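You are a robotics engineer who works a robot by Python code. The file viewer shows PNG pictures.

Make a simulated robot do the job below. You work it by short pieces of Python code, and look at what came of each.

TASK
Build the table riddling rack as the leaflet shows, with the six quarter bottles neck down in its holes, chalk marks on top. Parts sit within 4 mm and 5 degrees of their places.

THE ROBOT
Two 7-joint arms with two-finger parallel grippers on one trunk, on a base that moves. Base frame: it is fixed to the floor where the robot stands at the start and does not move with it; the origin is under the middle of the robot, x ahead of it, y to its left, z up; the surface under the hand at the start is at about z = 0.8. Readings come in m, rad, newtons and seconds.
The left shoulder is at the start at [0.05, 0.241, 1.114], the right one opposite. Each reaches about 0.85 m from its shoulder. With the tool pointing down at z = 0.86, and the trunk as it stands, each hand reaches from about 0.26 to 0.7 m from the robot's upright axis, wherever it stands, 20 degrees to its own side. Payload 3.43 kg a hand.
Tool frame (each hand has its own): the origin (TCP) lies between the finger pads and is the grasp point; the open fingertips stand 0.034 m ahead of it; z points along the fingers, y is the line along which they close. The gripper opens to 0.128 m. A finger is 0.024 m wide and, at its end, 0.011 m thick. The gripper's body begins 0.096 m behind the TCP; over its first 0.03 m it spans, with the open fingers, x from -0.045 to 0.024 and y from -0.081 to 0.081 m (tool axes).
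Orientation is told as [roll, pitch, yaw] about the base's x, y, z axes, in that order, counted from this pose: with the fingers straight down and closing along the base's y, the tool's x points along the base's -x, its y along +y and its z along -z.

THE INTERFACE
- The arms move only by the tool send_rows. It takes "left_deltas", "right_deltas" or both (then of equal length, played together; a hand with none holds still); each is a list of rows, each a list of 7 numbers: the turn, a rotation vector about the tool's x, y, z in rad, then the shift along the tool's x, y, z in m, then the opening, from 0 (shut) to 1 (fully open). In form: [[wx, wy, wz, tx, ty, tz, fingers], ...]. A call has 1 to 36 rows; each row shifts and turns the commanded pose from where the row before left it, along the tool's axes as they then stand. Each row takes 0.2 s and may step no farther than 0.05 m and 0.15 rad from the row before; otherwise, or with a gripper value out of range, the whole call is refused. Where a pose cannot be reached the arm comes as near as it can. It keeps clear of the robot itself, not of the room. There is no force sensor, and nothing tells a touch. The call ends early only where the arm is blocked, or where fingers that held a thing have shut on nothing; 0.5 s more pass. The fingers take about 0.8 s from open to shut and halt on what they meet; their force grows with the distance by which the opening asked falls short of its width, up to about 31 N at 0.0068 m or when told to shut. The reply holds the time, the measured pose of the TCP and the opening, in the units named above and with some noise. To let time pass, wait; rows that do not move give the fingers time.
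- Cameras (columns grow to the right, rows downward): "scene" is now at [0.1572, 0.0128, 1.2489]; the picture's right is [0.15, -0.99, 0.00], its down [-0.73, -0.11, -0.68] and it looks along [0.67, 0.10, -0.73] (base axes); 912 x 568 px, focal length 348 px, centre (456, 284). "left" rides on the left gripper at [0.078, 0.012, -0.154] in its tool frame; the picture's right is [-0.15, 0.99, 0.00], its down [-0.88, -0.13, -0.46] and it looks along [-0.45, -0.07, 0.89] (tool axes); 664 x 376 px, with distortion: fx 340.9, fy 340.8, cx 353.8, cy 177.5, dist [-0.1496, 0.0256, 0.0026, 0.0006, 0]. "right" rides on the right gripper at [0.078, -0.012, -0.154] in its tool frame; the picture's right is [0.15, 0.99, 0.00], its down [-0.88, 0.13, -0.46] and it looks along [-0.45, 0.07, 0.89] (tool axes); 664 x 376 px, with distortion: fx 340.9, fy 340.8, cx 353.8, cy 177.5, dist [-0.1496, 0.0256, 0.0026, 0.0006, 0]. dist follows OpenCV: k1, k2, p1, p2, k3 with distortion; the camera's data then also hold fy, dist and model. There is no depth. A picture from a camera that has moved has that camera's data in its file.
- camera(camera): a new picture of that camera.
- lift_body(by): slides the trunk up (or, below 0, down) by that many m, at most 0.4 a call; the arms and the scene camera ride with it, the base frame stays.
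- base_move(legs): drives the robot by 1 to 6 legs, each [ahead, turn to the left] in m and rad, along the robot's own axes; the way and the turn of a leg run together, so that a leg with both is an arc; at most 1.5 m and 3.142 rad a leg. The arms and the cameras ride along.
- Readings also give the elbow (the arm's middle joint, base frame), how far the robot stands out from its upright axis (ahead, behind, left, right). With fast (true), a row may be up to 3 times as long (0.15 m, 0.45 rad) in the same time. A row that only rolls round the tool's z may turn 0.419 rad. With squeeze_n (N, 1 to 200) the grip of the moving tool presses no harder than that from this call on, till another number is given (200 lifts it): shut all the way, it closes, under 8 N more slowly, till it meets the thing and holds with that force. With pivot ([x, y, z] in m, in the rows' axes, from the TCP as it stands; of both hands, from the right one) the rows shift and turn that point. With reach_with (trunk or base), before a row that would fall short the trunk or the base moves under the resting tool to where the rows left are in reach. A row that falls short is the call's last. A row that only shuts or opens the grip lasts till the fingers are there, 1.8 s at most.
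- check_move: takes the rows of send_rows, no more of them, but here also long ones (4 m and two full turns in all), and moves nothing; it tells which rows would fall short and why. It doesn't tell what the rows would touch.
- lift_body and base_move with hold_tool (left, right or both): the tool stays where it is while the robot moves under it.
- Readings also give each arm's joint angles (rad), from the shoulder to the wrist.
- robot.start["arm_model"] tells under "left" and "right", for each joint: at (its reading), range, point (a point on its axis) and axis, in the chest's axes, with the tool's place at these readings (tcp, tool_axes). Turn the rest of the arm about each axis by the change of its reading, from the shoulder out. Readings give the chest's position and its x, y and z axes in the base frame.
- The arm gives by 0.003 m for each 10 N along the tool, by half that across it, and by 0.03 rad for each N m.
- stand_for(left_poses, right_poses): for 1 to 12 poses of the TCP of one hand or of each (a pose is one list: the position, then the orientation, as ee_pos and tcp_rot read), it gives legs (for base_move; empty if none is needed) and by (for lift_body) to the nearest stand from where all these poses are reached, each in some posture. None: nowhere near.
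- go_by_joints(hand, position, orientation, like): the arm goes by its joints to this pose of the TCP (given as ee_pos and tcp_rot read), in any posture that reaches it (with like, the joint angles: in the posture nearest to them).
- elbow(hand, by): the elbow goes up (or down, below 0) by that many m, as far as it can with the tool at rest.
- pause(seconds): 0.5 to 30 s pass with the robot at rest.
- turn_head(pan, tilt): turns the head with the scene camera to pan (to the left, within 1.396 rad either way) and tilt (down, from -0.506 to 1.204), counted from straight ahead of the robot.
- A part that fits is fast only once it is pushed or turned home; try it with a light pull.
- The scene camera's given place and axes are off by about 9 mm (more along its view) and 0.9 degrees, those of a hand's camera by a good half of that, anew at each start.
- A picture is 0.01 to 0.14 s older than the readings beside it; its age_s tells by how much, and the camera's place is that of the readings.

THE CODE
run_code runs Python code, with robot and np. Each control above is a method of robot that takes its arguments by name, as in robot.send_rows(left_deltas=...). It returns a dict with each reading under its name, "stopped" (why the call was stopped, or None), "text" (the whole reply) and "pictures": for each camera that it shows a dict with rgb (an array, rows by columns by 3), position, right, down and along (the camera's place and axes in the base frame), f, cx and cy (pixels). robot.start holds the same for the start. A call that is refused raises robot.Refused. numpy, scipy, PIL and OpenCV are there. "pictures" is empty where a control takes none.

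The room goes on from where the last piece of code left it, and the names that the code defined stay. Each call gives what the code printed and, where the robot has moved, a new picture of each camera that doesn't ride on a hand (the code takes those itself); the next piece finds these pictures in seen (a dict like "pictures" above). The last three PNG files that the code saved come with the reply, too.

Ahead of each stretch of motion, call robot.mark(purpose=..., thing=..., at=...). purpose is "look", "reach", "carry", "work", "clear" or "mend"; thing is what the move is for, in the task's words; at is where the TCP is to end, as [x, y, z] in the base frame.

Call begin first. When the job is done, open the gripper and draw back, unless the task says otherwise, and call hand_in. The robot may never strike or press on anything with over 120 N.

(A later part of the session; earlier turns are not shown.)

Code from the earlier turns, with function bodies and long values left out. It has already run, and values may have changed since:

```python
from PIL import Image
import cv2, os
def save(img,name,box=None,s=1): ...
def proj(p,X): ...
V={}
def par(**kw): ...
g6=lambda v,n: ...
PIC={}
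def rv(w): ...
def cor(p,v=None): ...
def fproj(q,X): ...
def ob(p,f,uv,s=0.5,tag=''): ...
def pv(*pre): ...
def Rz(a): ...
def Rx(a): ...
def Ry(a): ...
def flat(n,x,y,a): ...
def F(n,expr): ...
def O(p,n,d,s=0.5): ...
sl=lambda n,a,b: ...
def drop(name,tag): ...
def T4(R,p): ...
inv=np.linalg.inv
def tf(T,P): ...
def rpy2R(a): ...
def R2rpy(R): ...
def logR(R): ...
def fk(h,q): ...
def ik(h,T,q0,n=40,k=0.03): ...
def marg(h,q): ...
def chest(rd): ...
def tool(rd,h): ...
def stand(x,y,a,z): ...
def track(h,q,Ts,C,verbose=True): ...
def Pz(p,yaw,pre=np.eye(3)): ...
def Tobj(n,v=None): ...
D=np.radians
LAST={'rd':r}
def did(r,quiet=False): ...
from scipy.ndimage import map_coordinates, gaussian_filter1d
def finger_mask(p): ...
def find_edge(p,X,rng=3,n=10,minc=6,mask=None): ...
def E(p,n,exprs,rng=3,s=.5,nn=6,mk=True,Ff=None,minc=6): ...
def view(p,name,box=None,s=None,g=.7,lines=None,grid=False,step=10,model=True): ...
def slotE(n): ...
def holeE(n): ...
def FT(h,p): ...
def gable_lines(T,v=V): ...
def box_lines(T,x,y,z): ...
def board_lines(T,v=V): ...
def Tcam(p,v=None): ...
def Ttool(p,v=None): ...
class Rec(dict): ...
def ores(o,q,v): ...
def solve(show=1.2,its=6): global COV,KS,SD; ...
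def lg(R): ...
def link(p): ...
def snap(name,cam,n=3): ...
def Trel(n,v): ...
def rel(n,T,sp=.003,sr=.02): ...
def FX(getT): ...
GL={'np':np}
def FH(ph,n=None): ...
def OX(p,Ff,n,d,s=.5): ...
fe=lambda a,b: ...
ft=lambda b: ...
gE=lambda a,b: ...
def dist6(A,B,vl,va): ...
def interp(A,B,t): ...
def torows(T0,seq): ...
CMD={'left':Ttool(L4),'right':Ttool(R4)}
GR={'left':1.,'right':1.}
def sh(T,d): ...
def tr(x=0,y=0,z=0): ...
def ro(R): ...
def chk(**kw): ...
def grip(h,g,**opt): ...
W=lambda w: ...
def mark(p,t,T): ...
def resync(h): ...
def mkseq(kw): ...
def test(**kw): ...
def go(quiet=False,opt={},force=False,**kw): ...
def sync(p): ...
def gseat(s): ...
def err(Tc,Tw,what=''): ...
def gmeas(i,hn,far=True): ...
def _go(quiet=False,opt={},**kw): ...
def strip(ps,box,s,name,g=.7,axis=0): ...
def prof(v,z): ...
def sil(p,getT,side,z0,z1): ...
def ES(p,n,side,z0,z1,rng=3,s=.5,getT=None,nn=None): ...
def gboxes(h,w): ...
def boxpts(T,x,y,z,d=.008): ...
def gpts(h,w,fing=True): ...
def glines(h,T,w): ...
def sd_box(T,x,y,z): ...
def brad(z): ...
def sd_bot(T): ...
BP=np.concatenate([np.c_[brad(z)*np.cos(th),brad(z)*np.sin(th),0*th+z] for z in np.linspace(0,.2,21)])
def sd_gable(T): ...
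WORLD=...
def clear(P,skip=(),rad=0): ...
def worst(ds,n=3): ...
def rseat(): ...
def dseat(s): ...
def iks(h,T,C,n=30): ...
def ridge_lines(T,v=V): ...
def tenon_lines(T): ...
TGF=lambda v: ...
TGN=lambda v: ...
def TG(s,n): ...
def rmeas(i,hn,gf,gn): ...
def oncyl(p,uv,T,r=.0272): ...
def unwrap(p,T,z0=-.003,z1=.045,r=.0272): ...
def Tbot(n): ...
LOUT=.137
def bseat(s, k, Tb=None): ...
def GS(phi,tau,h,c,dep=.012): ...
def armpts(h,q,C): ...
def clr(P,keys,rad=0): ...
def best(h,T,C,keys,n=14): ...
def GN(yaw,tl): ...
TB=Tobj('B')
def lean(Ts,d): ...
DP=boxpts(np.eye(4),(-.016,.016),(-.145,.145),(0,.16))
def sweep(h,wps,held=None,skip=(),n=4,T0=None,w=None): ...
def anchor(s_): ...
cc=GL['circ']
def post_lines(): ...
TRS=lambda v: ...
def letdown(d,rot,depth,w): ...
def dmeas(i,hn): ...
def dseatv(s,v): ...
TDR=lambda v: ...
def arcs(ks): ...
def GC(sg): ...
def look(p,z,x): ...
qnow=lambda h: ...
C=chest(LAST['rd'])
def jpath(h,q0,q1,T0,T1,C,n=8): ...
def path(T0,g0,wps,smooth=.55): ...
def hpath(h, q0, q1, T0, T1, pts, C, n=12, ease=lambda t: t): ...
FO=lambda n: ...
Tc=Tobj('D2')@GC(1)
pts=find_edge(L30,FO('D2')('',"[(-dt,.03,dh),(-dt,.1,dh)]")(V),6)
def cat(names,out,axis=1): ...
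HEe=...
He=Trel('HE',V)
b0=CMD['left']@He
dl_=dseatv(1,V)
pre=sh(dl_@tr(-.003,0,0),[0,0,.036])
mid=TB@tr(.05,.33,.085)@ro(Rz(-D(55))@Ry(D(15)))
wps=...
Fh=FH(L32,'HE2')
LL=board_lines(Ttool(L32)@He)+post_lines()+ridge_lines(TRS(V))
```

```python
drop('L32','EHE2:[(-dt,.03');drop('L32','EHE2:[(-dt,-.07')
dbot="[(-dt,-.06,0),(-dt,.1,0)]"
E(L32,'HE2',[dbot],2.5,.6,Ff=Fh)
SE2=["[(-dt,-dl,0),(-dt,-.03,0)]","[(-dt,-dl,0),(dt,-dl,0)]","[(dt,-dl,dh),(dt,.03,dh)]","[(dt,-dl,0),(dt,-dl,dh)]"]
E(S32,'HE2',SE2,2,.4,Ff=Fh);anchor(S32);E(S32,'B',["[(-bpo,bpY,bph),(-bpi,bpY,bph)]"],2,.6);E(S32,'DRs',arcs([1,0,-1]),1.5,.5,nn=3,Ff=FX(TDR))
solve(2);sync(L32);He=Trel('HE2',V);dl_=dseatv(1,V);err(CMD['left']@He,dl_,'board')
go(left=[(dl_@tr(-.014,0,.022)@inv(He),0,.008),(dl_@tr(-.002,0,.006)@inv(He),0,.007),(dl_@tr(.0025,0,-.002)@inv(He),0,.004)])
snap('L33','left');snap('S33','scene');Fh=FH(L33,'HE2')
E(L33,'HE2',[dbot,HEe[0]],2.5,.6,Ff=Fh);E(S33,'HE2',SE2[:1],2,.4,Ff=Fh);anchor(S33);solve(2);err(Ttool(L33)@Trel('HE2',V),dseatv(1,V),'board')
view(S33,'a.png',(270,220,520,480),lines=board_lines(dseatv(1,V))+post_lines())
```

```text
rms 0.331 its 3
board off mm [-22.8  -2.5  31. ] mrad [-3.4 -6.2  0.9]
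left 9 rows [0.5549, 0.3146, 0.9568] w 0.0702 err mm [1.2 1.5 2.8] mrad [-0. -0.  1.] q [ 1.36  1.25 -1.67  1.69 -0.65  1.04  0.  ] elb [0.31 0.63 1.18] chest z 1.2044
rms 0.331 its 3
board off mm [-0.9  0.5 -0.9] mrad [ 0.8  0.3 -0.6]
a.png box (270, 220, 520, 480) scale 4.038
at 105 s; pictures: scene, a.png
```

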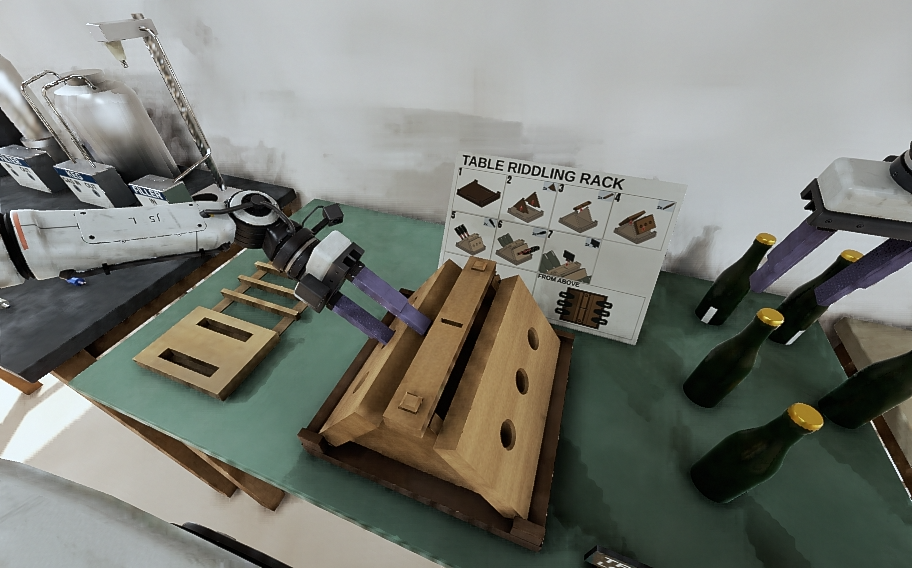

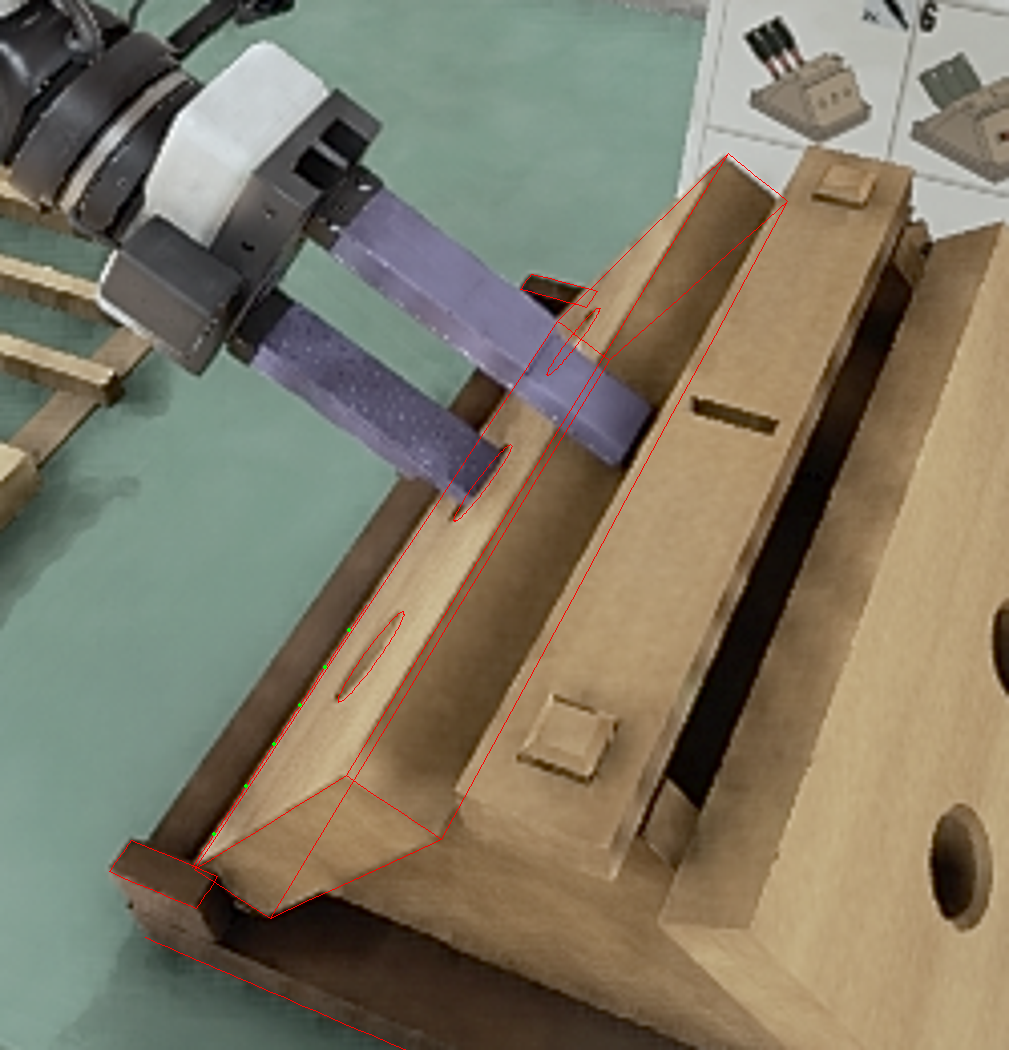

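```python
T_=dseatv(1,V)@inv(Trel('HE2',V))
mark('clear','second board',T_@tr(0,0,-.07))
grip('left',W(.079));resync('left')
go(left=[(T_@tr(0,0,-.03),W(.079),.012),(T_@tr(0,0,-.07),W(.079),.025)])
snap('L34','left');snap('R34','right');snap('S34','scene')
rel('DLs',np.eye(4),.0015,.008);TDL=lambda v:dseatv(1,v)@Trel('DLs',v)
E(L34,'DLs',arcs([1,-1,0])+[dbot],2,.6,nn=3,Ff=FX(TDL));E(S34,'DLs',SE2[:1],2,.5,Ff=FX(TDL));anchor(S34)
par(cr=(.0135,.0005));GL['cap']=lambda r,z,a=0,b=2*np.pi:np.c_[r*np.cos(np.linspace(a,b,25)),r*np.sin(np.linspace(a,b,25)),np.full(25,z)]
E(R34,'T3',["cap(cr,ch-.004,1.1,2.0)","cap(cr,ch-.004,4.3,5.2)"],3,.7,nn=2,Ff=FO('T3'))
solve(2);sync(L34);sync(R34);pv('DLs','cr')
Tn=Tobj('T3')@GN(-4,15)
mark('reach','first bottle, by its neck',Tn)
go(right=[(sh(Tn,[0,0,.03]),W(.052),.025),(Tn,W(.045),.02)]);grip('right',0)
snap('R35','right')
def bot_lines(p,T): return [sil(p,lambda v:T,s_,0,.19)(V) for s_ in (1,-1)]+[tf(T,GL['cap'](.027,0)),tf(T,GL['cap'](.0135,.197))]
view(L34,'a.png');view(R35,'b.png',(230,60,500,300),s=3,lines=bot_lines(R35,Tobj('T3')))
```

```text
left width 0.0791 err mm [ 0.2  0.9 -0.8] mrad [ 1. -5. -0.]
left 7 rows [0.5581, 0.3708, 0.997] w 0.0791 err mm [ 0.1 -0.4 -0.2] mrad [-1.  3.  1.] q [ 1.42  1.33 -1.61  1.6  -0.63  1.25 -0.01] elb [0.29 0.64 1.19] chest z 1.2048
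rms 0.341 its 4
  big L34 EDLs:circ(-dt,0*ds,dz,dr,4.71,6.21) [273.2 132.3] [-0.2 -0.6  2.1]
DLs_0=-0.0004(0.7)  DLs_1=0.0000(0.7)  DLs_2=-0.0008(0.8)  DLs_3=0.0026(2.4)  DLs_4=-0.0026(6.3)  DLs_5=0.0016(4.8)
cr=0.0131(0.3)
right 6 rows [0.6683, -0.1783, 0.9923] w 0.0469 err mm [-0.2 -0.1  1.3] mrad [-3.  1.  1.] q [ 1.66  0.78 -1.65  1.52 -1.7   1.38 -2.34] elb [ 0.36 -0.34  1.22] chest z 1.2048
right width 0.0273 err mm [-0.2 -0.1  1. ] mrad [-3.  1.  1.]
a.png box (0, 0, 664, 376) scale 2.108
b.png box (230, 60, 500, 300) scale 3
at 111 s; pictures: scene, a.png, b.png
```

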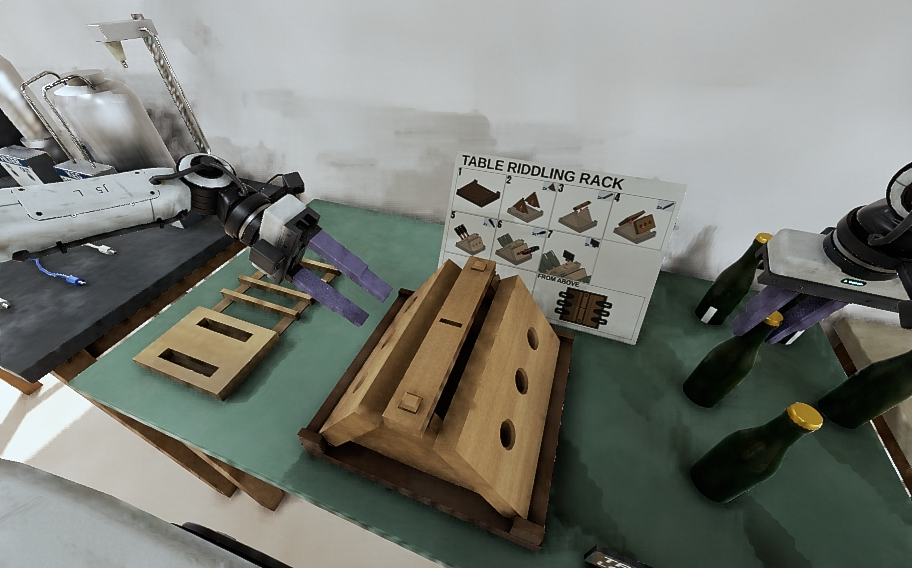

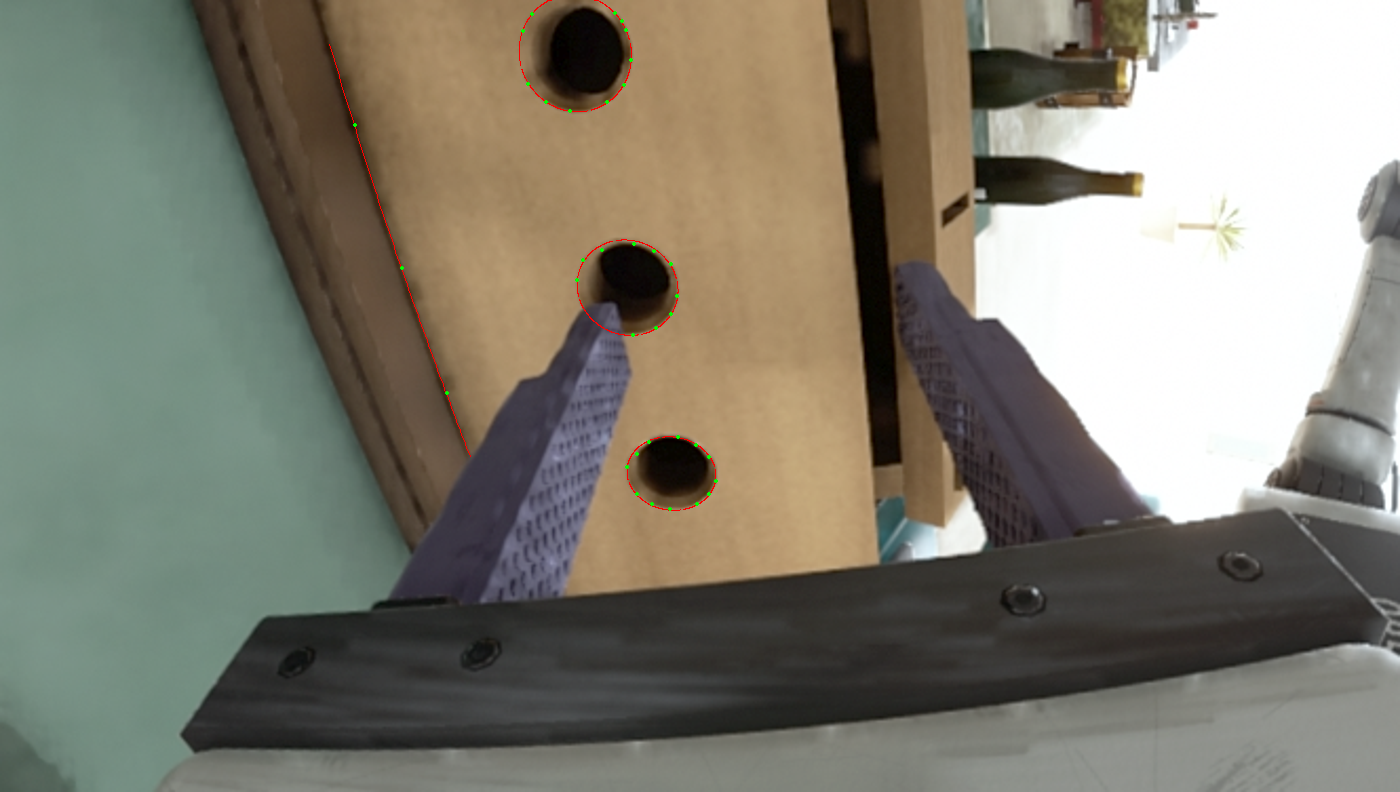

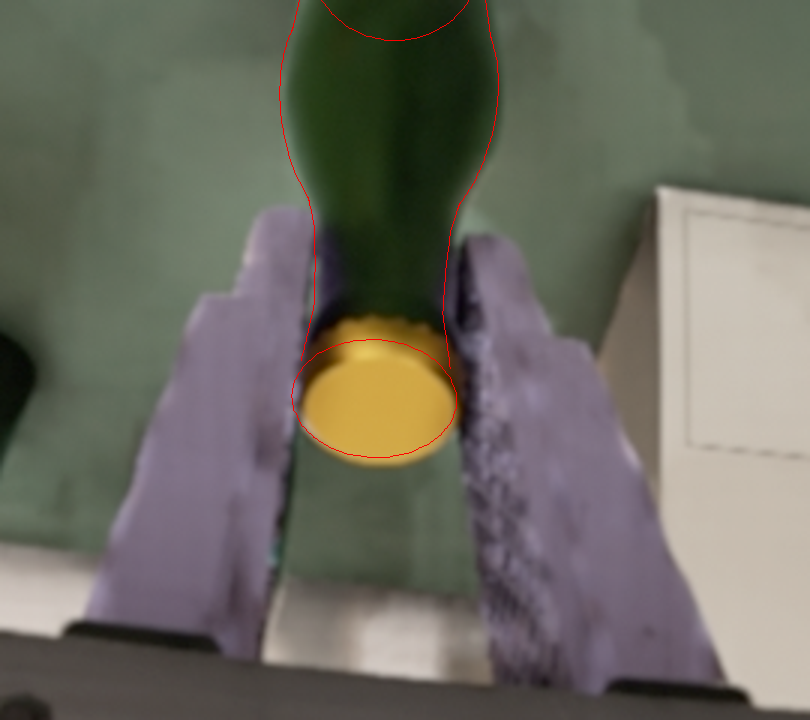

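```python
drop('L34','EDLs:circ(-dt,0*ds,dz,dr,4.71')
def bseat(s,k,Tb=None):
    Tb=(TDL if s>0 else TDR)(V) if Tb is None else Tb
    return Tb@T4(np.array([[0,0,1],[0,-1,0],[1,0,0.]]).T,[-V['dt']-LOUT,s*k*V['ds'],V['dz']])
Hn=inv(GN(0,15));TB=Tobj('B')
def hold_pose(p,ang,yaw=0): return TB@tr(*p)@ro(Rz(D(yaw))@Rx(D(ang)))@tr(0,0,-.176)   # p: neck point in the rack's frame
def GBt(psi,dep=.03): return T4(Rz(D(psi)),[0,0,dep])   # from the base end; psi: where the camera side lies
del WORLD['T3']
for p,ang in [((.0,-.08,.34),85),((.02,-.08,.35),75),((-.03,-.08,.35),75),((.03,-.10,.33),90)]:
    HO=hold_pose(p,ang);b0=CMD['right']@Hn
    wr=[(T@inv(Hn),0,v) for T,v in [(sh(b0,[0,0,.03]),.015),(sh(b0,[0,0,.07]),.03),(hold_pose((.085,-.28,.32),ang*.6),.04),(HO,.035)]]
    print(p,ang,test(right=wr));sweep('right',wr,tf(Hn,BP),skip=('table',));track('right',qnow('right'),[w[0] for w in wr[2:]],C)
    track('left',qnow('left'),[HO@GBt(30,-.08),HO@GBt(30),bseat(1,1)@tr(0,0,-.085)@GBt(0),bseat(1,1)@GBt(0)],C)
```

```text
(0.0, -0.08, 0.34) 85 every row is in reach
hand [('T2', 107), ('ridge', 127), ('DR', 134), ('gF', 135)]
held [('DR', 47), ('ridge', 51), ('gF', 63), ('T2', 90)]
[ 0.606 -0.068  1.131] q [ 1.51  1.07 -1.26  1.79 -1.08  1.02 -2.36] err 0.0 0.0 marg 0.64 6 elbow [ 0.29 -0.4   1.2 ]
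[0.537 0.136 1.144] q [ 1.34  0.85 -1.45  2.16 -1.69  0.12 -1.63] err 0.0002 0.0002 marg 0.35 3 elbow [ 0.34 -0.36  1.16]
[0.561 0.401 1.121] q [ 1.19  1.32 -1.42  1.35  0.05  1.58 -0.76] err 0.0 0.0 marg 0.43 5 elbow [0.29 0.64 1.17]
[0.552 0.292 1.131] q [ 1.19  1.28 -1.4   1.66  0.04  1.22 -0.75] err 0.0 0.0 marg 0.79 5 elbow [0.3  0.64 1.17]
[0.647 0.483 1.024] q [ 1.38  1.01 -1.36  0.73 -0.74  1.78 -1.78] err 0.0 0.0 marg 0.22 5 elbow [0.37 0.59 1.17]
[0.642 0.414 0.976] q [ 1.26  1.05 -1.37  1.03 -0.7   1.51 -1.71] err 0.0 0.0 marg 0.49 5 elbow [0.36 0.6  1.15]
(0.02, -0.08, 0.35) 75 every row is in reach
hand [('T2', 107), ('ridge', 135), ('DR', 141), ('gF', 146)]
held [('ridge', 40), ('DR', 41), ('gF', 54), ('DL', 83)]
[ 0.606 -0.067  1.132] q [ 1.58  1.03 -1.3   1.79 -1.16  1.1  -2.29] err 0.0 0.0 marg 0.71 6 elbow [ 0.3  -0.39  1.21]
[0.557 0.135 1.156] q [ 1.43  0.8  -1.36  2.09 -1.57  0.39 -1.68] err 0.0 0.0 marg 0.42 3 elbow [ 0.35 -0.35  1.17]
[0.58  0.392 1.087] q [ 1.04  1.17 -1.4   1.18  0.18  1.66 -0.88] err 0.0 0.0 marg 0.35 5 elbow [0.32 0.62 1.14]
[0.572 0.286 1.116] q [ 1.06  1.16 -1.36  1.53  0.17  1.3  -0.89] err 0.0 0.0 marg 0.71 5 elbow [0.32 0.62 1.14]
[0.647 0.483 1.024] q [ 1.39  1.01 -1.37  0.73 -0.73  1.78 -1.78] err 0.0 0.0 marg 0.23 5 elbow [0.37 0.59 1.17]
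[0.642 0.414 0.976] q [ 1.26  1.05 -1.38  1.03 -0.7   1.51 -1.71] err 0.0 0.0 marg 0.5 5 elbow [0.36 0.6  1.16]
(-0.03, -0.08, 0.35) 75 every row is in reach
hand [('T2', 107), ('ridge', 135), ('DR', 140), ('gF', 143)]
held [('DR', 41), ('ridge', 43), ('gF', 58), ('DL', 82)]
[ 0.606 -0.067  1.132] q [ 1.58  1.03 -1.3   1.79 -1.16  1.1  -2.29] err 0.0 0.0 marg 0.71 6 elbow [ 0.3  -0.39  1.21]
[0.507 0.139 1.156] q [ 1.43  0.85 -1.37  2.28 -1.89  0.4  -1.33] err 0.0 0.0 marg 0.24 3 elbow [ 0.34 -0.36  1.18]
[0.53  0.396 1.087] q [ 1.03  1.33 -1.47  1.4   0.21  1.62 -0.97] err 0.0 0.0 marg 0.39 5 elbow [0.28 0.64 1.16]
[0.522 0.29  1.116] q [ 1.04  1.3  -1.42  1.73  0.21  1.26 -0.98] err 0.0 0.0 marg 0.75 5 elbow [0.29 0.64 1.16]
[0.647 0.483 1.024] q [ 1.38  1.01 -1.36  0.73 -0.74  1.78 -1.78] err 0.0 0.0 marg 0.22 5 elbow [0.37 0.59 1.17]
[0.642 0.414 0.976] q [ 1.26  1.05 -1.37  1.03 -0.7   1.51 -1.71] err 0.0 0.0 marg 0.49 5 elbow [0.36 0.6  1.15]
(0.03, -0.1, 0.33) 90 every row is in reach
hand [('T2', 93), ('ridge', 126), ('DR', 128), ('gF', 132)]
held [('DR', 51), ('ridge', 57), ('gF', 69), ('T2', 90)]
[ 0.606 -0.068  1.13 ] q [ 1.46  1.09 -1.24  1.79 -1.03  0.99 -2.4 ] err 0.0 0.0 marg 0.6 6 elbow [ 0.28 -0.4   1.19]
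[0.565 0.113 1.133] q [ 1.    0.82 -1.13  2.04 -1.04  0.26 -2.42] err 0.0 0.0 marg 0.47 3 elbow [ 0.32 -0.35  1.09]
[0.589 0.38  1.133] q [ 1.27  1.24 -1.39  1.3  -0.06  1.52 -0.65] err 0.0 0.0 marg 0.49 5 elbow [0.31 0.63 1.17]
[0.581 0.27  1.133] q [ 1.25  1.18 -1.37  1.6  -0.08  1.17 -0.63] err 0.0 0.0 marg 0.83 5 elbow [0.32 0.62 1.16]
[0.647 0.483 1.024] q [ 1.38  1.01 -1.35  0.73 -0.74  1.78 -1.78] err 0.0 0.0 marg 0.22 5 elbow [0.37 0.59 1.17]
[0.642 0.414 0.976] q [ 1.25  1.05 -1.36  1.03 -0.71  1.51 -1.7 ] err 0.0 0.0 marg 0.49 5 elbow [0.36 0.6  1.15]
at 111 s; pictures: scene
```

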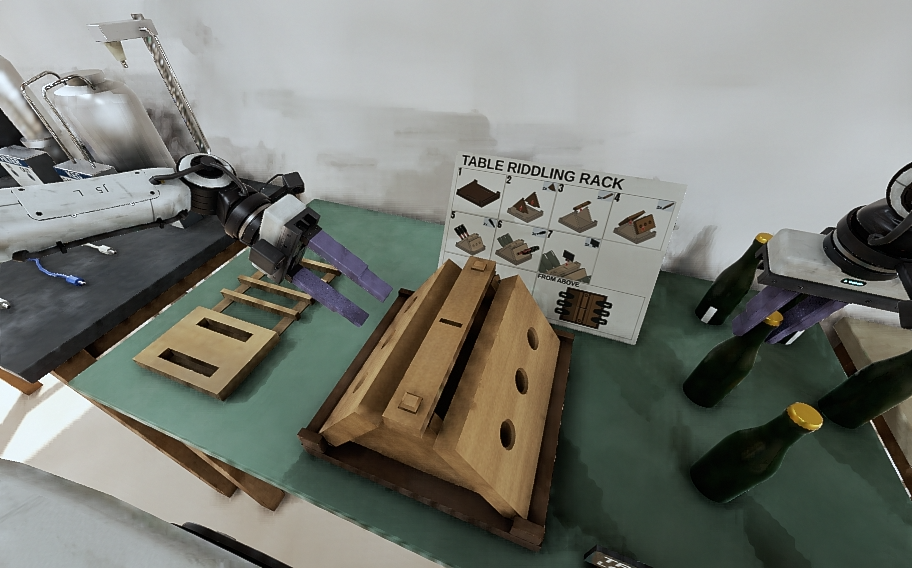

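```python
HO=hold_pose((.01,-.08,.37),80);b0=CMD['right']@Hn
wr=[(T@inv(Hn),0,v) for T,v in [(sh(b0,[0,0,.03]),.015),(sh(b0,[0,0,.07]),.03),(hold_pose((.085,-.28,.33),48),.03),(HO,.028)]]
wl=[(sh(CMD['left'],[0,.03,.05]),W(.08),.02),(HO@GBt(10,-.085),W(.085),.016)]
sweep('right',wr,tf(Hn,BP),skip=('table',));sweep('left',wl)
mark('carry','first bottle to the left hand',HO@inv(Hn))
go(right=wr,left=wl)
snap('R36','right');snap('L36','left');snap('S36','scene')
Tb=Ttool(R36)@Hn
view(L36,'a.png',(150,0,560,330),s=2,lines=bot_lines(L36,Tb));view(R36,'b.png',(230,0,500,330),s=2,lines=bot_lines(R36,Tb));cat(['a.png','b.png'],'a.png')
def vat(p,X,name,hw=80,hh=60,s=5,**kw):
    u=proj(cor(p),X);H,W_=p['rgb'].shape[:2];x0=int(np.clip(u[0]-hw,0,W_-2*hw));y0=int(np.clip(u[1]-hh,0,H-2*hh));view(p,name,(x0,y0,x0+2*hw,y0+2*hh),s=s,**kw)
vat(S36,tf(Tb,[0,0,.1]),'c.png',140,70,4,lines=bot_lines(S36,Tb))
```

```text
hand [('T2', 107), ('T4', 152), ('ridge', 155), ('leaf', 157)]
held [('DR', 55), ('ridge', 58), ('gF', 74), ('T2', 89)]
hand [('DL', 50), ('ridge', 74), ('railL', 78), ('gN', 99)]
right 19 rows [0.548, 0.1364, 1.1774] w 0.0273 err mm [1.  1.2 1.9] mrad [-10.   2.  -2.] q [ 1.54  0.83 -1.48  2.13 -1.55  0.24 -1.62] elb [ 0.35 -0.36  1.2 ] chest z 1.205
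left 19 rows [0.5724, 0.4021, 1.1284] w 0.085 err mm [ 1.4 -0.5  0.3] mrad [-1.  2. -2.] q [ 1.28  1.27 -1.58  1.28  0.17  1.62 -0.46] elb [0.3  0.64 1.17] chest z 1.205
a.png box (150, 0, 560, 330) scale 2
b.png box (230, 0, 500, 330) scale 2
c.png box (317, 137, 597, 277) scale 4
at 116 s; pictures: scene, a.png, c.png
```

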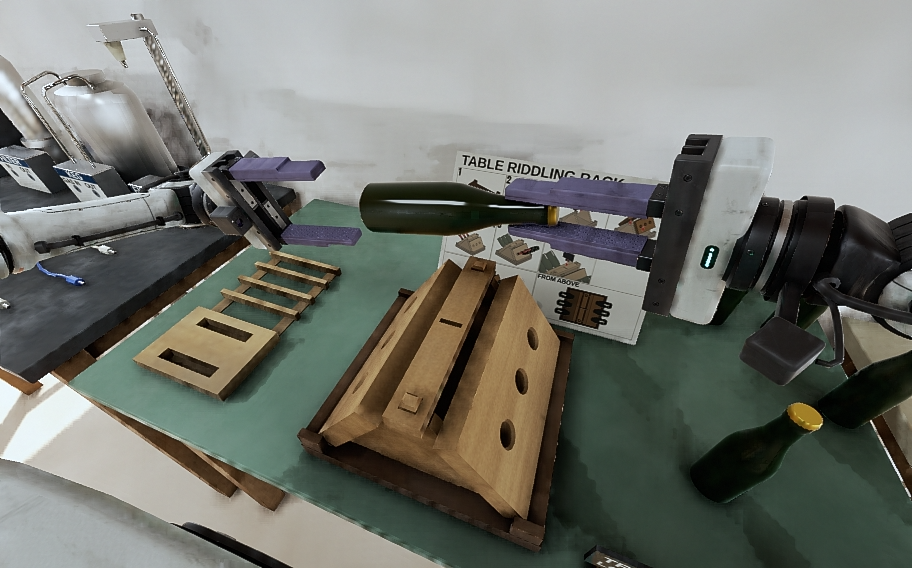

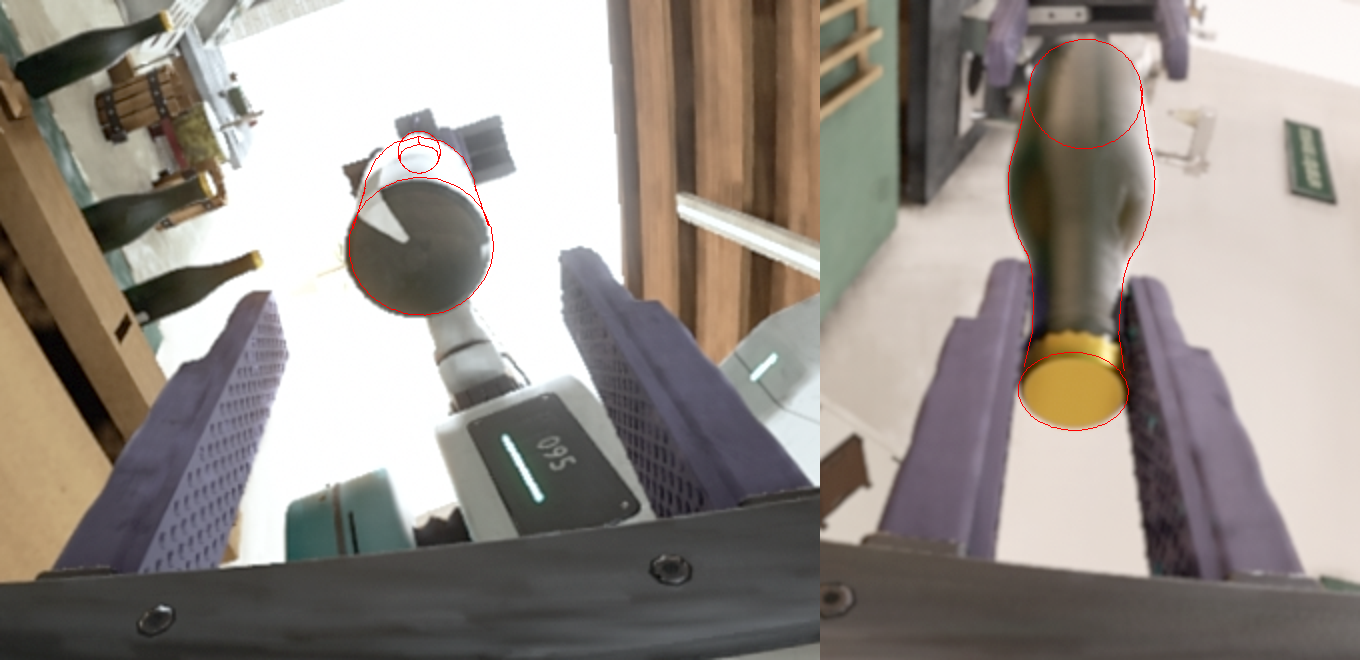

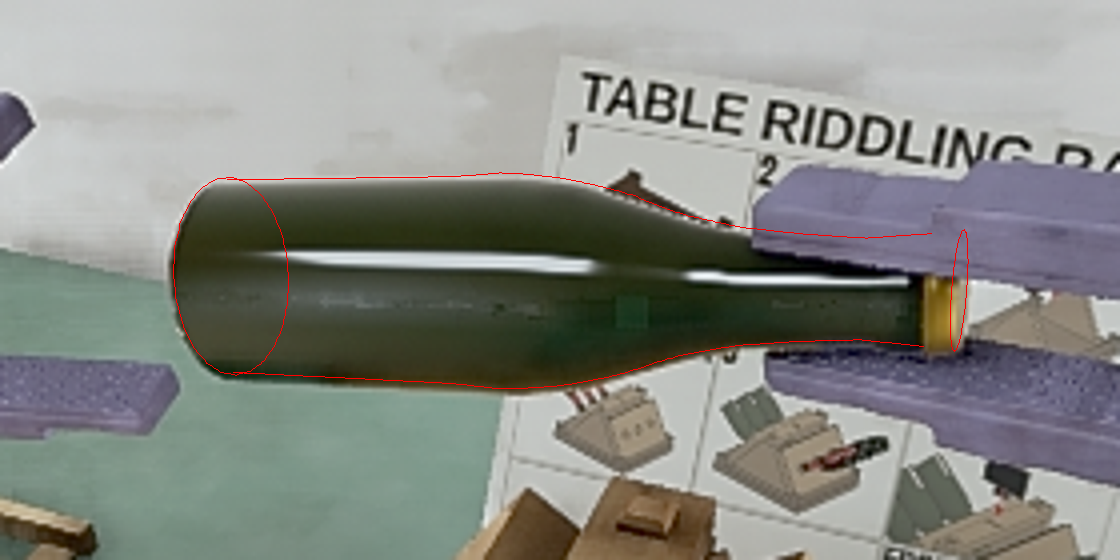

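```python
def basemark(p,T,show=None):
    q=cor(p);a=D(np.arange(0,360,.5));r=np.arange(.012,.0245,.0005);A,R_=np.meshgrid(a,r)
    uv=fproj(q,tf(T,np.c_[(R_*np.cos(A)).ravel(),(R_*np.sin(A)).ravel(),0*A.ravel()]))
    g=map_coordinates(p['rgb'].astype(float).min(2),[uv[:,1],uv[:,0]],order=1).reshape(len(r),-1)
    m=gaussian_filter1d(g.mean(0),16,mode='wrap');i=m.argmax();g=np.roll(g,360-i,1)[:,290:431];lo=np.median(np.c_[g[:,:15],g[:,-15:]],1)[:,None];hi=g.max(1)[:,None]
    w=np.clip((g-lo)/(hi-lo)*2.5-.75,0,1);c=(w*np.arange(-70,71)).sum(1)/w.sum(1)*.5+i*.5
    print('mark by radius',c[::4].round(1),'width',(w.sum(1)[::6]*.5).round(0));return (np.median(c[10:])+180)%360-180
def held(ph,n): return lambda v:Ttool(ph,v)@Trel(n,v)
def neckmeas(i,n,H):
    r_,l,s_=PIC[f'R{i}'],PIC[f'L{i}'],PIC[f'S{i}'];rel(n,H@tr(0,0,.176),[.0015,.0006,.001],[.02,.02,1e-4]);g=lambda v:Ttool(r_,v)@Trel(n,v)@tr(0,0,-.176)
    for rg in (5,2.5):
        for sd in (1,-1): ES(s_,n,sd,.005,.085,rg,.7,g);ES(r_,n,sd,.085,.125,rg,1.2,g)
        E(l,n,[f"cap(.0268,0,{a},{a+.8})" for a in np.arange(0,6.2,.8)],rg,1.,nn=2,Ff=FX(g))
        anchor(s_);solve(3)
    pv(n+'_');return g(V)
Tb=neckmeas(36,'N3',Hn);mu=basemark(L36,Tb);print(mu);sync(L36);sync(R36)
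Tl=Tb@GBt(mu)
mark('reach','base end of the first bottle',Tl)
go(left=[(Tb@GBt(mu+5,-.045),W(.08),.025),(Tl,W(.07),.025)])
snap('L37','left');view(L37,'a.png',(200,0,520,330),s=2,lines=bot_lines(L37,Tb));view(L36,'b.png',(300,50,420,174),s=5.33);cat(['a.png','b.png'],'a.png')
```

```text
rms 0.339 its 3
rms 0.342 its 2
N3_0=-0.0004(1.2)  N3_1=-0.0002(0.5)  N3_2=-0.0007(0.9)  N3_3=-0.0067(5.7)  N3_4=-0.0050(8.5)  N3_5=0.0000(0.1)
mark by radius [333.4 332.9 332.4 332.5 332.7 332.9 333.3] width [26. 27. 26. 26. 26.]
-27.336795083173683
left 10 rows [0.5646, 0.2909, 1.1463] w 0.069 err mm [ 0.4 -0.3 -1. ] mrad [ 6. -0. -0.] q [ 1.39  1.24 -1.66  1.61  0.21  1.27  0.15] elb [0.31 0.63 1.18] chest z 1.2043
a.png box (200, 0, 520, 330) scale 2
b.png box (300, 50, 420, 174) scale 5.33
at 118 s; pictures: scene, a.png
```

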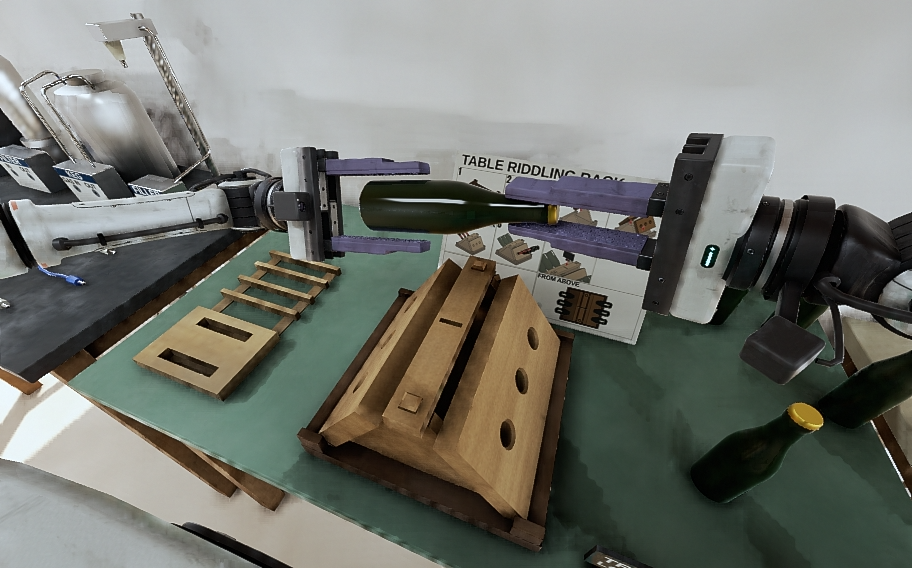

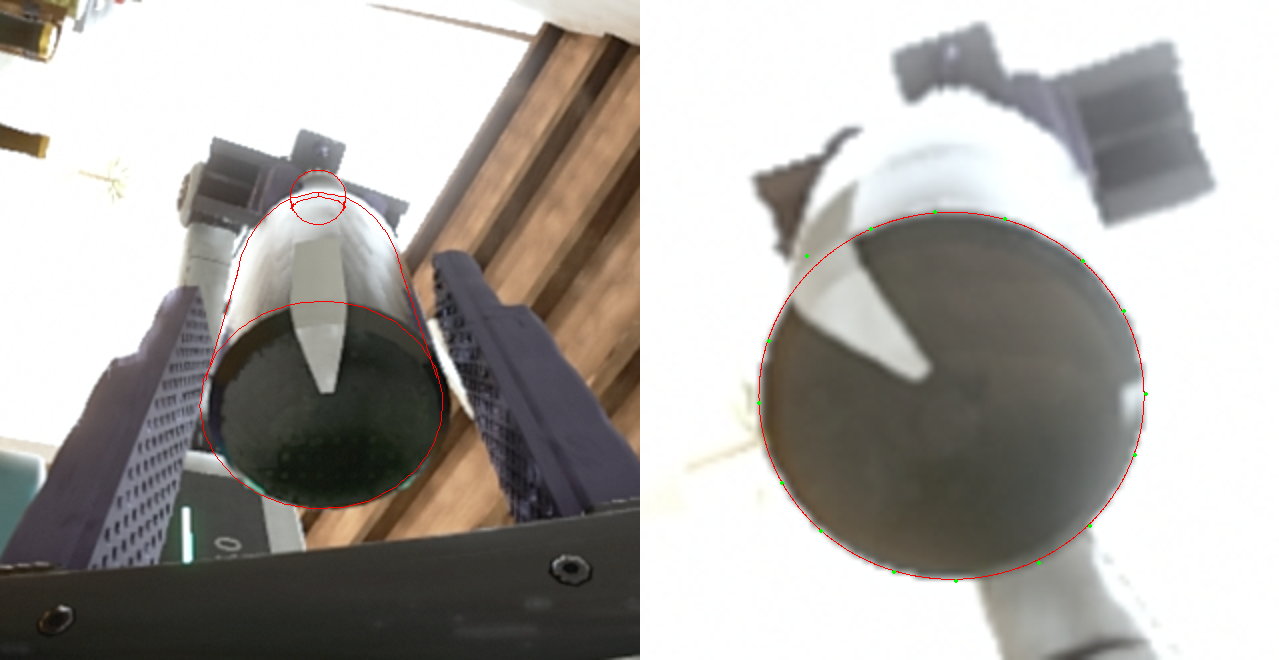

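```python
grip('left',0)
assert .05<LAST['rd']['left_grip_width']<.057
grip('right',W(.055))
snap('L38','left')
Hb=inv(GBt(0))
def cap_pose(p,incl): return TB@tr(*p)@ro(Rx(D(90+incl))@Rz(np.pi/2))@tr(0,0,-.2)
def to_hole(k_):
    b0=CMD['left']@Hb;pre=bseat(1,k_)@tr(0,0,LOUT-.2-.012);m=cap_pose((.06*k_-.01,.105,.235),20)
    a=interp(b0@tr(0,0,.2),m@tr(0,0,.2),.3);a[:3,3]=tf(b0,[0,0,.15]);a=a@tr(0,0,-.2)
    return [(T@inv(Hb),0,v) for T,v in [(b0@tr(0,0,-.015),.02),(a,.04),(m,.04),(sh(pre@tr(0,0,-.012),[0,0,.02]),.03),(pre,.015)]]
wl=to_hole(1)
Tn=Tobj('T4')@GN(-18,18);R0_=CMD['right']
def back_to(Tn):
    R0_=CMD['right'];a=sh(R0_,(R0_@Hn)[:3,2]*.05);return [(a,W(.06),.025),(sh(Tn,[0,0,.105]),W(.06),.04),(sh(Tn,[0,0,.075]),W(.06),.025)]
wr=back_to(Tn)
sweep('left',wl,tf(Hb,BP));sweep('right',wr);print(test(left=wl,right=wr))
mark('carry','first bottle to the far left hole',bseat(1,1)@inv(Hb))
go(left=wl,right=wr)
snap('L39','left');snap('S39','scene')
Tb=Ttool(L39)@Hb
view(L39,'a.png',(150,0,560,330),s=2.5,lines=bot_lines(L39,Tb)+board_lines(TDL(V)));vat(S39,tf(Tb,[0,0,.12]),'b.png',90,65,6,lines=bot_lines(S39,Tb)+board_lines(TDL(V))[-3:])
```

```text
left width 0.0547 err mm [ 0.3 -0.1 -1.1] mrad [ 6.  1. -6.]
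right width 0.0552 err mm [0.4 0.2 0.1] mrad [ 9.  5. -3.]
hand [('DL', 112), ('ridge', 126), ('gF', 134), ('gN', 134)]
held [('DL', 12), ('gF', 45), ('railL', 49), ('ridge', 75)]
hand [('T4', 31), ('T2', 113), ('T5', 125), ('ridge', 148)]
every row is in reach
left 22 rows [0.6467, 0.4763, 1.0176] w 0.0547 err mm [ 0.2  1.2 -0.8] mrad [-0.  2. -2.] q [ 1.42  1.02 -1.47  0.78 -0.67  1.73 -1.78] elb [0.37 0.6  1.18] chest z 1.2042
right 22 rows [0.6882, -0.3856, 1.062] w 0.0604 err mm [-1.6  1.1 -3.9] mrad [4. 1. 1.] q [ 1.69  0.93 -1.49  1.11 -1.71  1.48 -2.73] elb [ 0.32 -0.38  1.23] chest z 1.2042
a.png box (150, 0, 560, 330) scale 2.5
b.png box (276, 204, 456, 334) scale 6
at 127 s; pictures: scene, a.png, b.png
```

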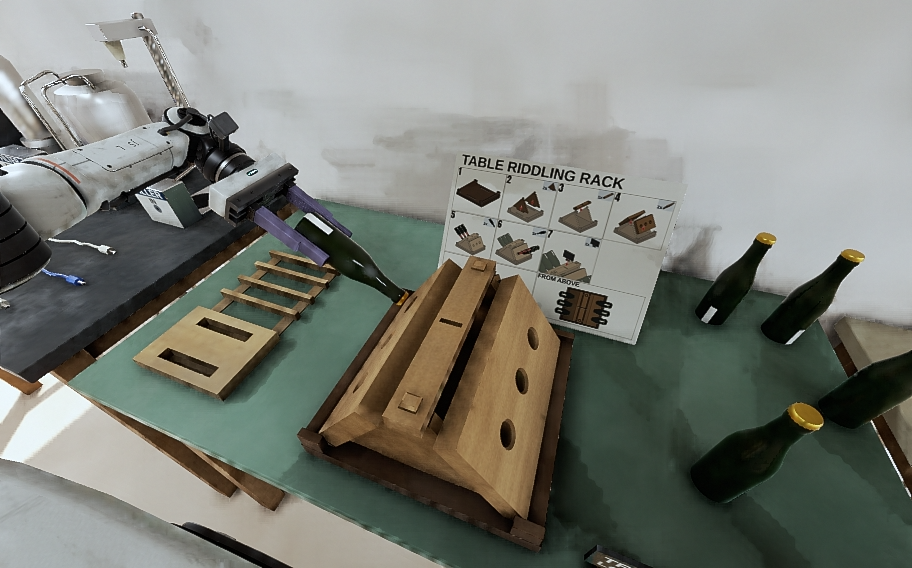

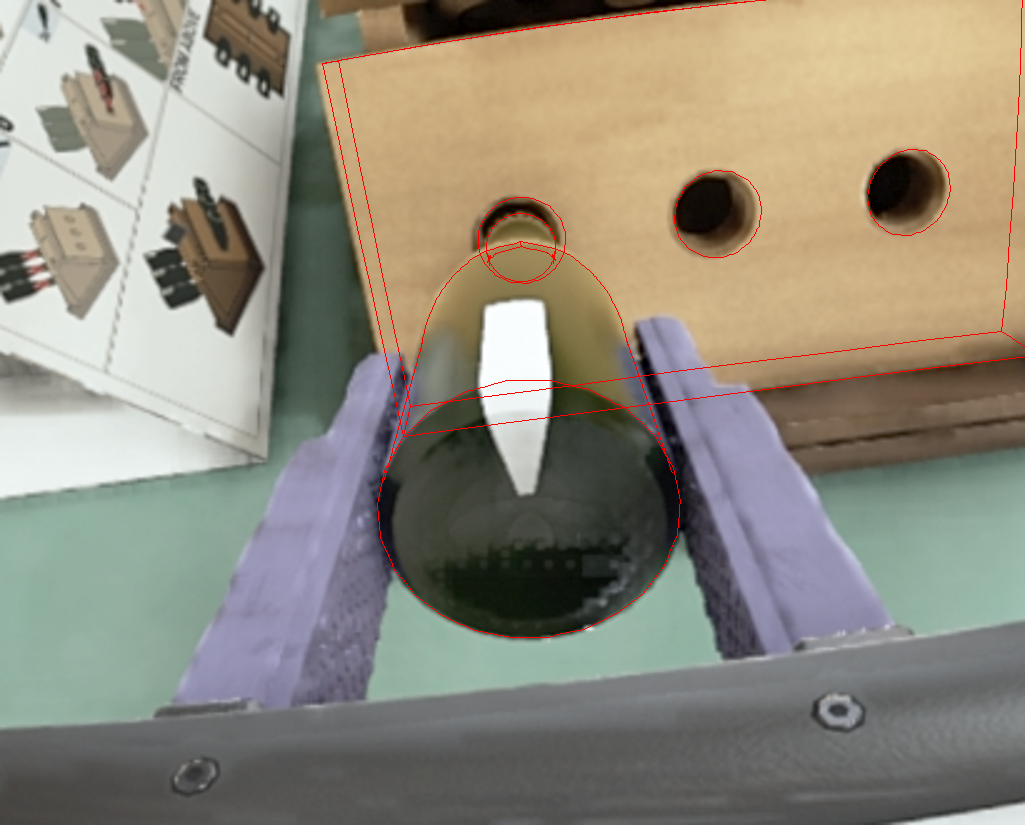

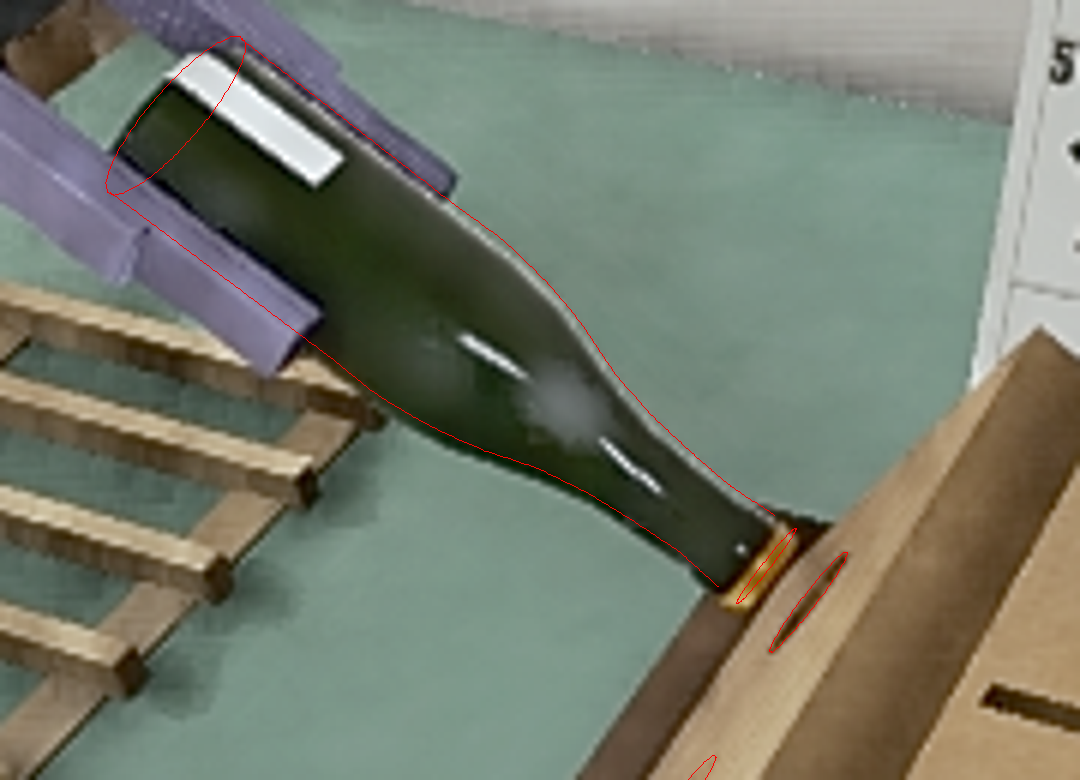

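```python
def basemeas(i,n,holes,new=True,capv=True):
    l,s_=PIC[f'L{i}'],PIC[f'S{i}']
    if new: rel(n,Hb,[.0012,.0004,.0015],[.004,.012,1e-4])
    g=held(l,n)
    for rg in (3.5,2):
        E(l,'DLs',arcs(holes)+["[(-dt,-.13,dh),(-dt,.13,dh)]"][:0],rg,.6,nn=3,Ff=FX(TDL))
        E(l,n,[f"cap(.0268,0,{a},{a+.5})" for a in (2.3,2.9,3.5)],rg,1.,nn=2,Ff=FX(g))
        if capv: E(l,n,["cap(cr,ch-.004,-.8,.8)"],rg,.6,nn=3,Ff=FX(g))
        ES(s_,n,1,.09,.18 if capv else .12,rg,1,g);ES(s_,n,-1,.09,.18 if capv else .12,rg,1,g)
        anchor(s_);E(s_,'DRs',arcs([1,0,-1]),1.5,.5,nn=3,Ff=FX(TDR));solve(3,its=3)
    pv(n+'_');T=g(V);mu=basemark(l,T);return Trel(n,V)@ro(Rz(D(mu)))
Hb3=basemeas(39,'B3',[0,-1]);sync(L39)
err(CMD['left']@Hb3@tr(0,0,.2),bseat(1,1)@tr(0,0,LOUT),'cap vs hole')
view(L39,'a.png',(320,65,400,125),s=8);view(L39,'b.png',(320,65,400,125),s=8,model=False);cat(['a.png','b.png'],'a.png')
```

```text
rms 0.354 its 3
  big L39 EDLs:circ(-dt,-1*ds,dz,dr,4.71,6.21) [508.3  90. ] [3.4 2.9 1.2]
rms 0.346 its 2
B3_0=-0.0006(0.8)  B3_1=0.0001(0.3)  B3_2=-0.0001(0.9)  B3_3=-0.0012(3.2)  B3_4=0.0055(4.3)  B3_5=0.0000(0.1)
mark by radius [2.  2.1 1.8 2.  2.1 2.1 2.3] width [27. 28. 28. 28. 26.]
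cap vs hole off mm [  1.2   1.7 -12.5] mrad [-6.8  4.8 36.6]
a.png box (320, 65, 400, 125) scale 8
b.png box (320, 65, 400, 125) scale 8
at 127 s; pictures: a.png
```

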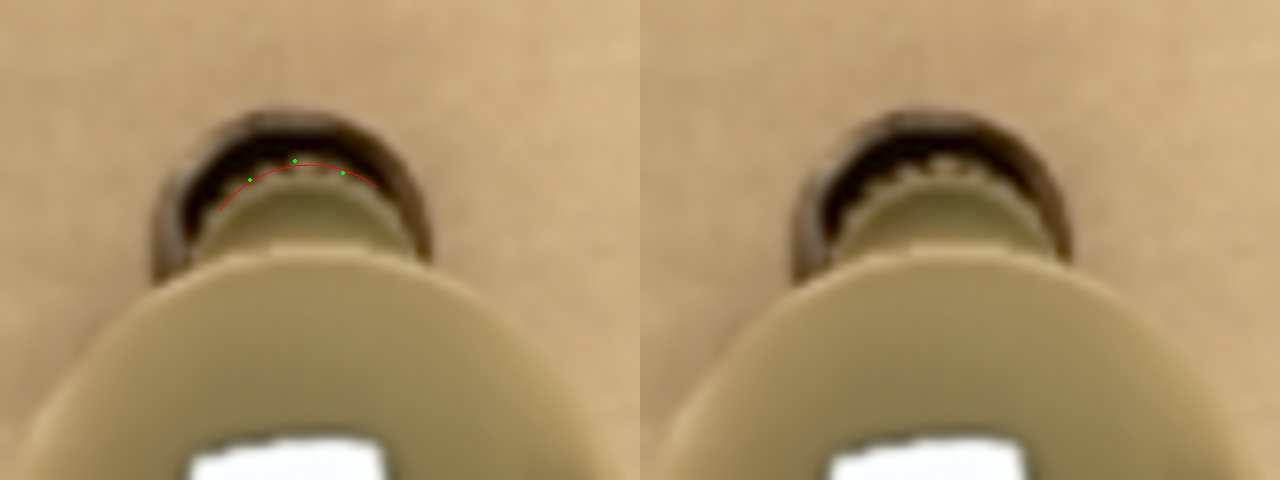

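```python
drop('L39','EDLs:circ(-dt,-1*ds,dz,dr,4.71')
def bin_(s,k_,L,droop=0): return bseat(s,k_)@tr(0,0,LOUT+.004)@ro(Ry(D(droop)))@tr(0,0,-L-.004)
mark('work','slide the first bottle neck down into its hole',bin_(1,1,.135)@inv(Hb3))
go(left=[(bin_(1,1,.203)@inv(Hb3),0,.006),(bin_(1,1,.185)@inv(Hb3),0,.007),(bin_(1,1,.146)@inv(Hb3),0,.012),(bin_(1,1,.1345)@inv(Hb3),0,.004)])
snap('L40','left');snap('S40','scene')
Hq=basemeas(40,'B3b',[0],capv=False);err(Ttool(L40)@Hq@tr(0,0,.141),bseat(1,1)@tr(0,0,.141),'neck vs hole');err(Ttool(L40),CMD['left'],'tool vs cmd')
Tb=Ttool(L40)@Hq
view(L40,'a.png',(150,0,560,330),s=2,lines=bot_lines(L40,Tb)+board_lines(TDL(V)));vat(S40,tf(Tb,[0,0,.08]),'b.png',60,66,5,lines=bot_lines(S40,Tb));cat(['a.png','b.png'],'a.png')
```

```text
left 13 rows [0.6421, 0.4141, 0.9753] w 0.0547 err mm [0.2 2.1 1.4] mrad [-1.  1. -0.] q [ 1.32  1.05 -1.48  1.04 -0.65  1.49 -1.69] elb [0.36 0.6  1.16] chest z 1.2042
rms 0.346 its 3
  big L40 EDLs:circ(-dt,0*ds,dz,dr,4.71,6.21) [450.1 128.6] [-0.4 -0.6  3.1]
rms 0.342 its 3
B3b_0=-0.0003(0.8)  B3b_1=0.0000(0.3)  B3b_2=-0.0000(1.0)  B3b_3=-0.0003(3.9)  B3b_4=-0.0024(10.4)  B3b_5=-0.0000(0.1)
mark by radius [2.3 2.4 2.1 2.1 2.3 2.2 2.5] width [28. 28. 28. 28. 27.]
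neck vs hole off mm [-0.3 -0.1  0.1] mrad [-1.3 -6.8  2.5]
tool vs cmd off mm [ 0.3 -0.1 -2.6] mrad [-1.5  1.8  0.6]
a.png box (150, 0, 560, 330) scale 2
b.png box (323, 217, 443, 349) scale 5
at 129 s; pictures: scene, a.png
```

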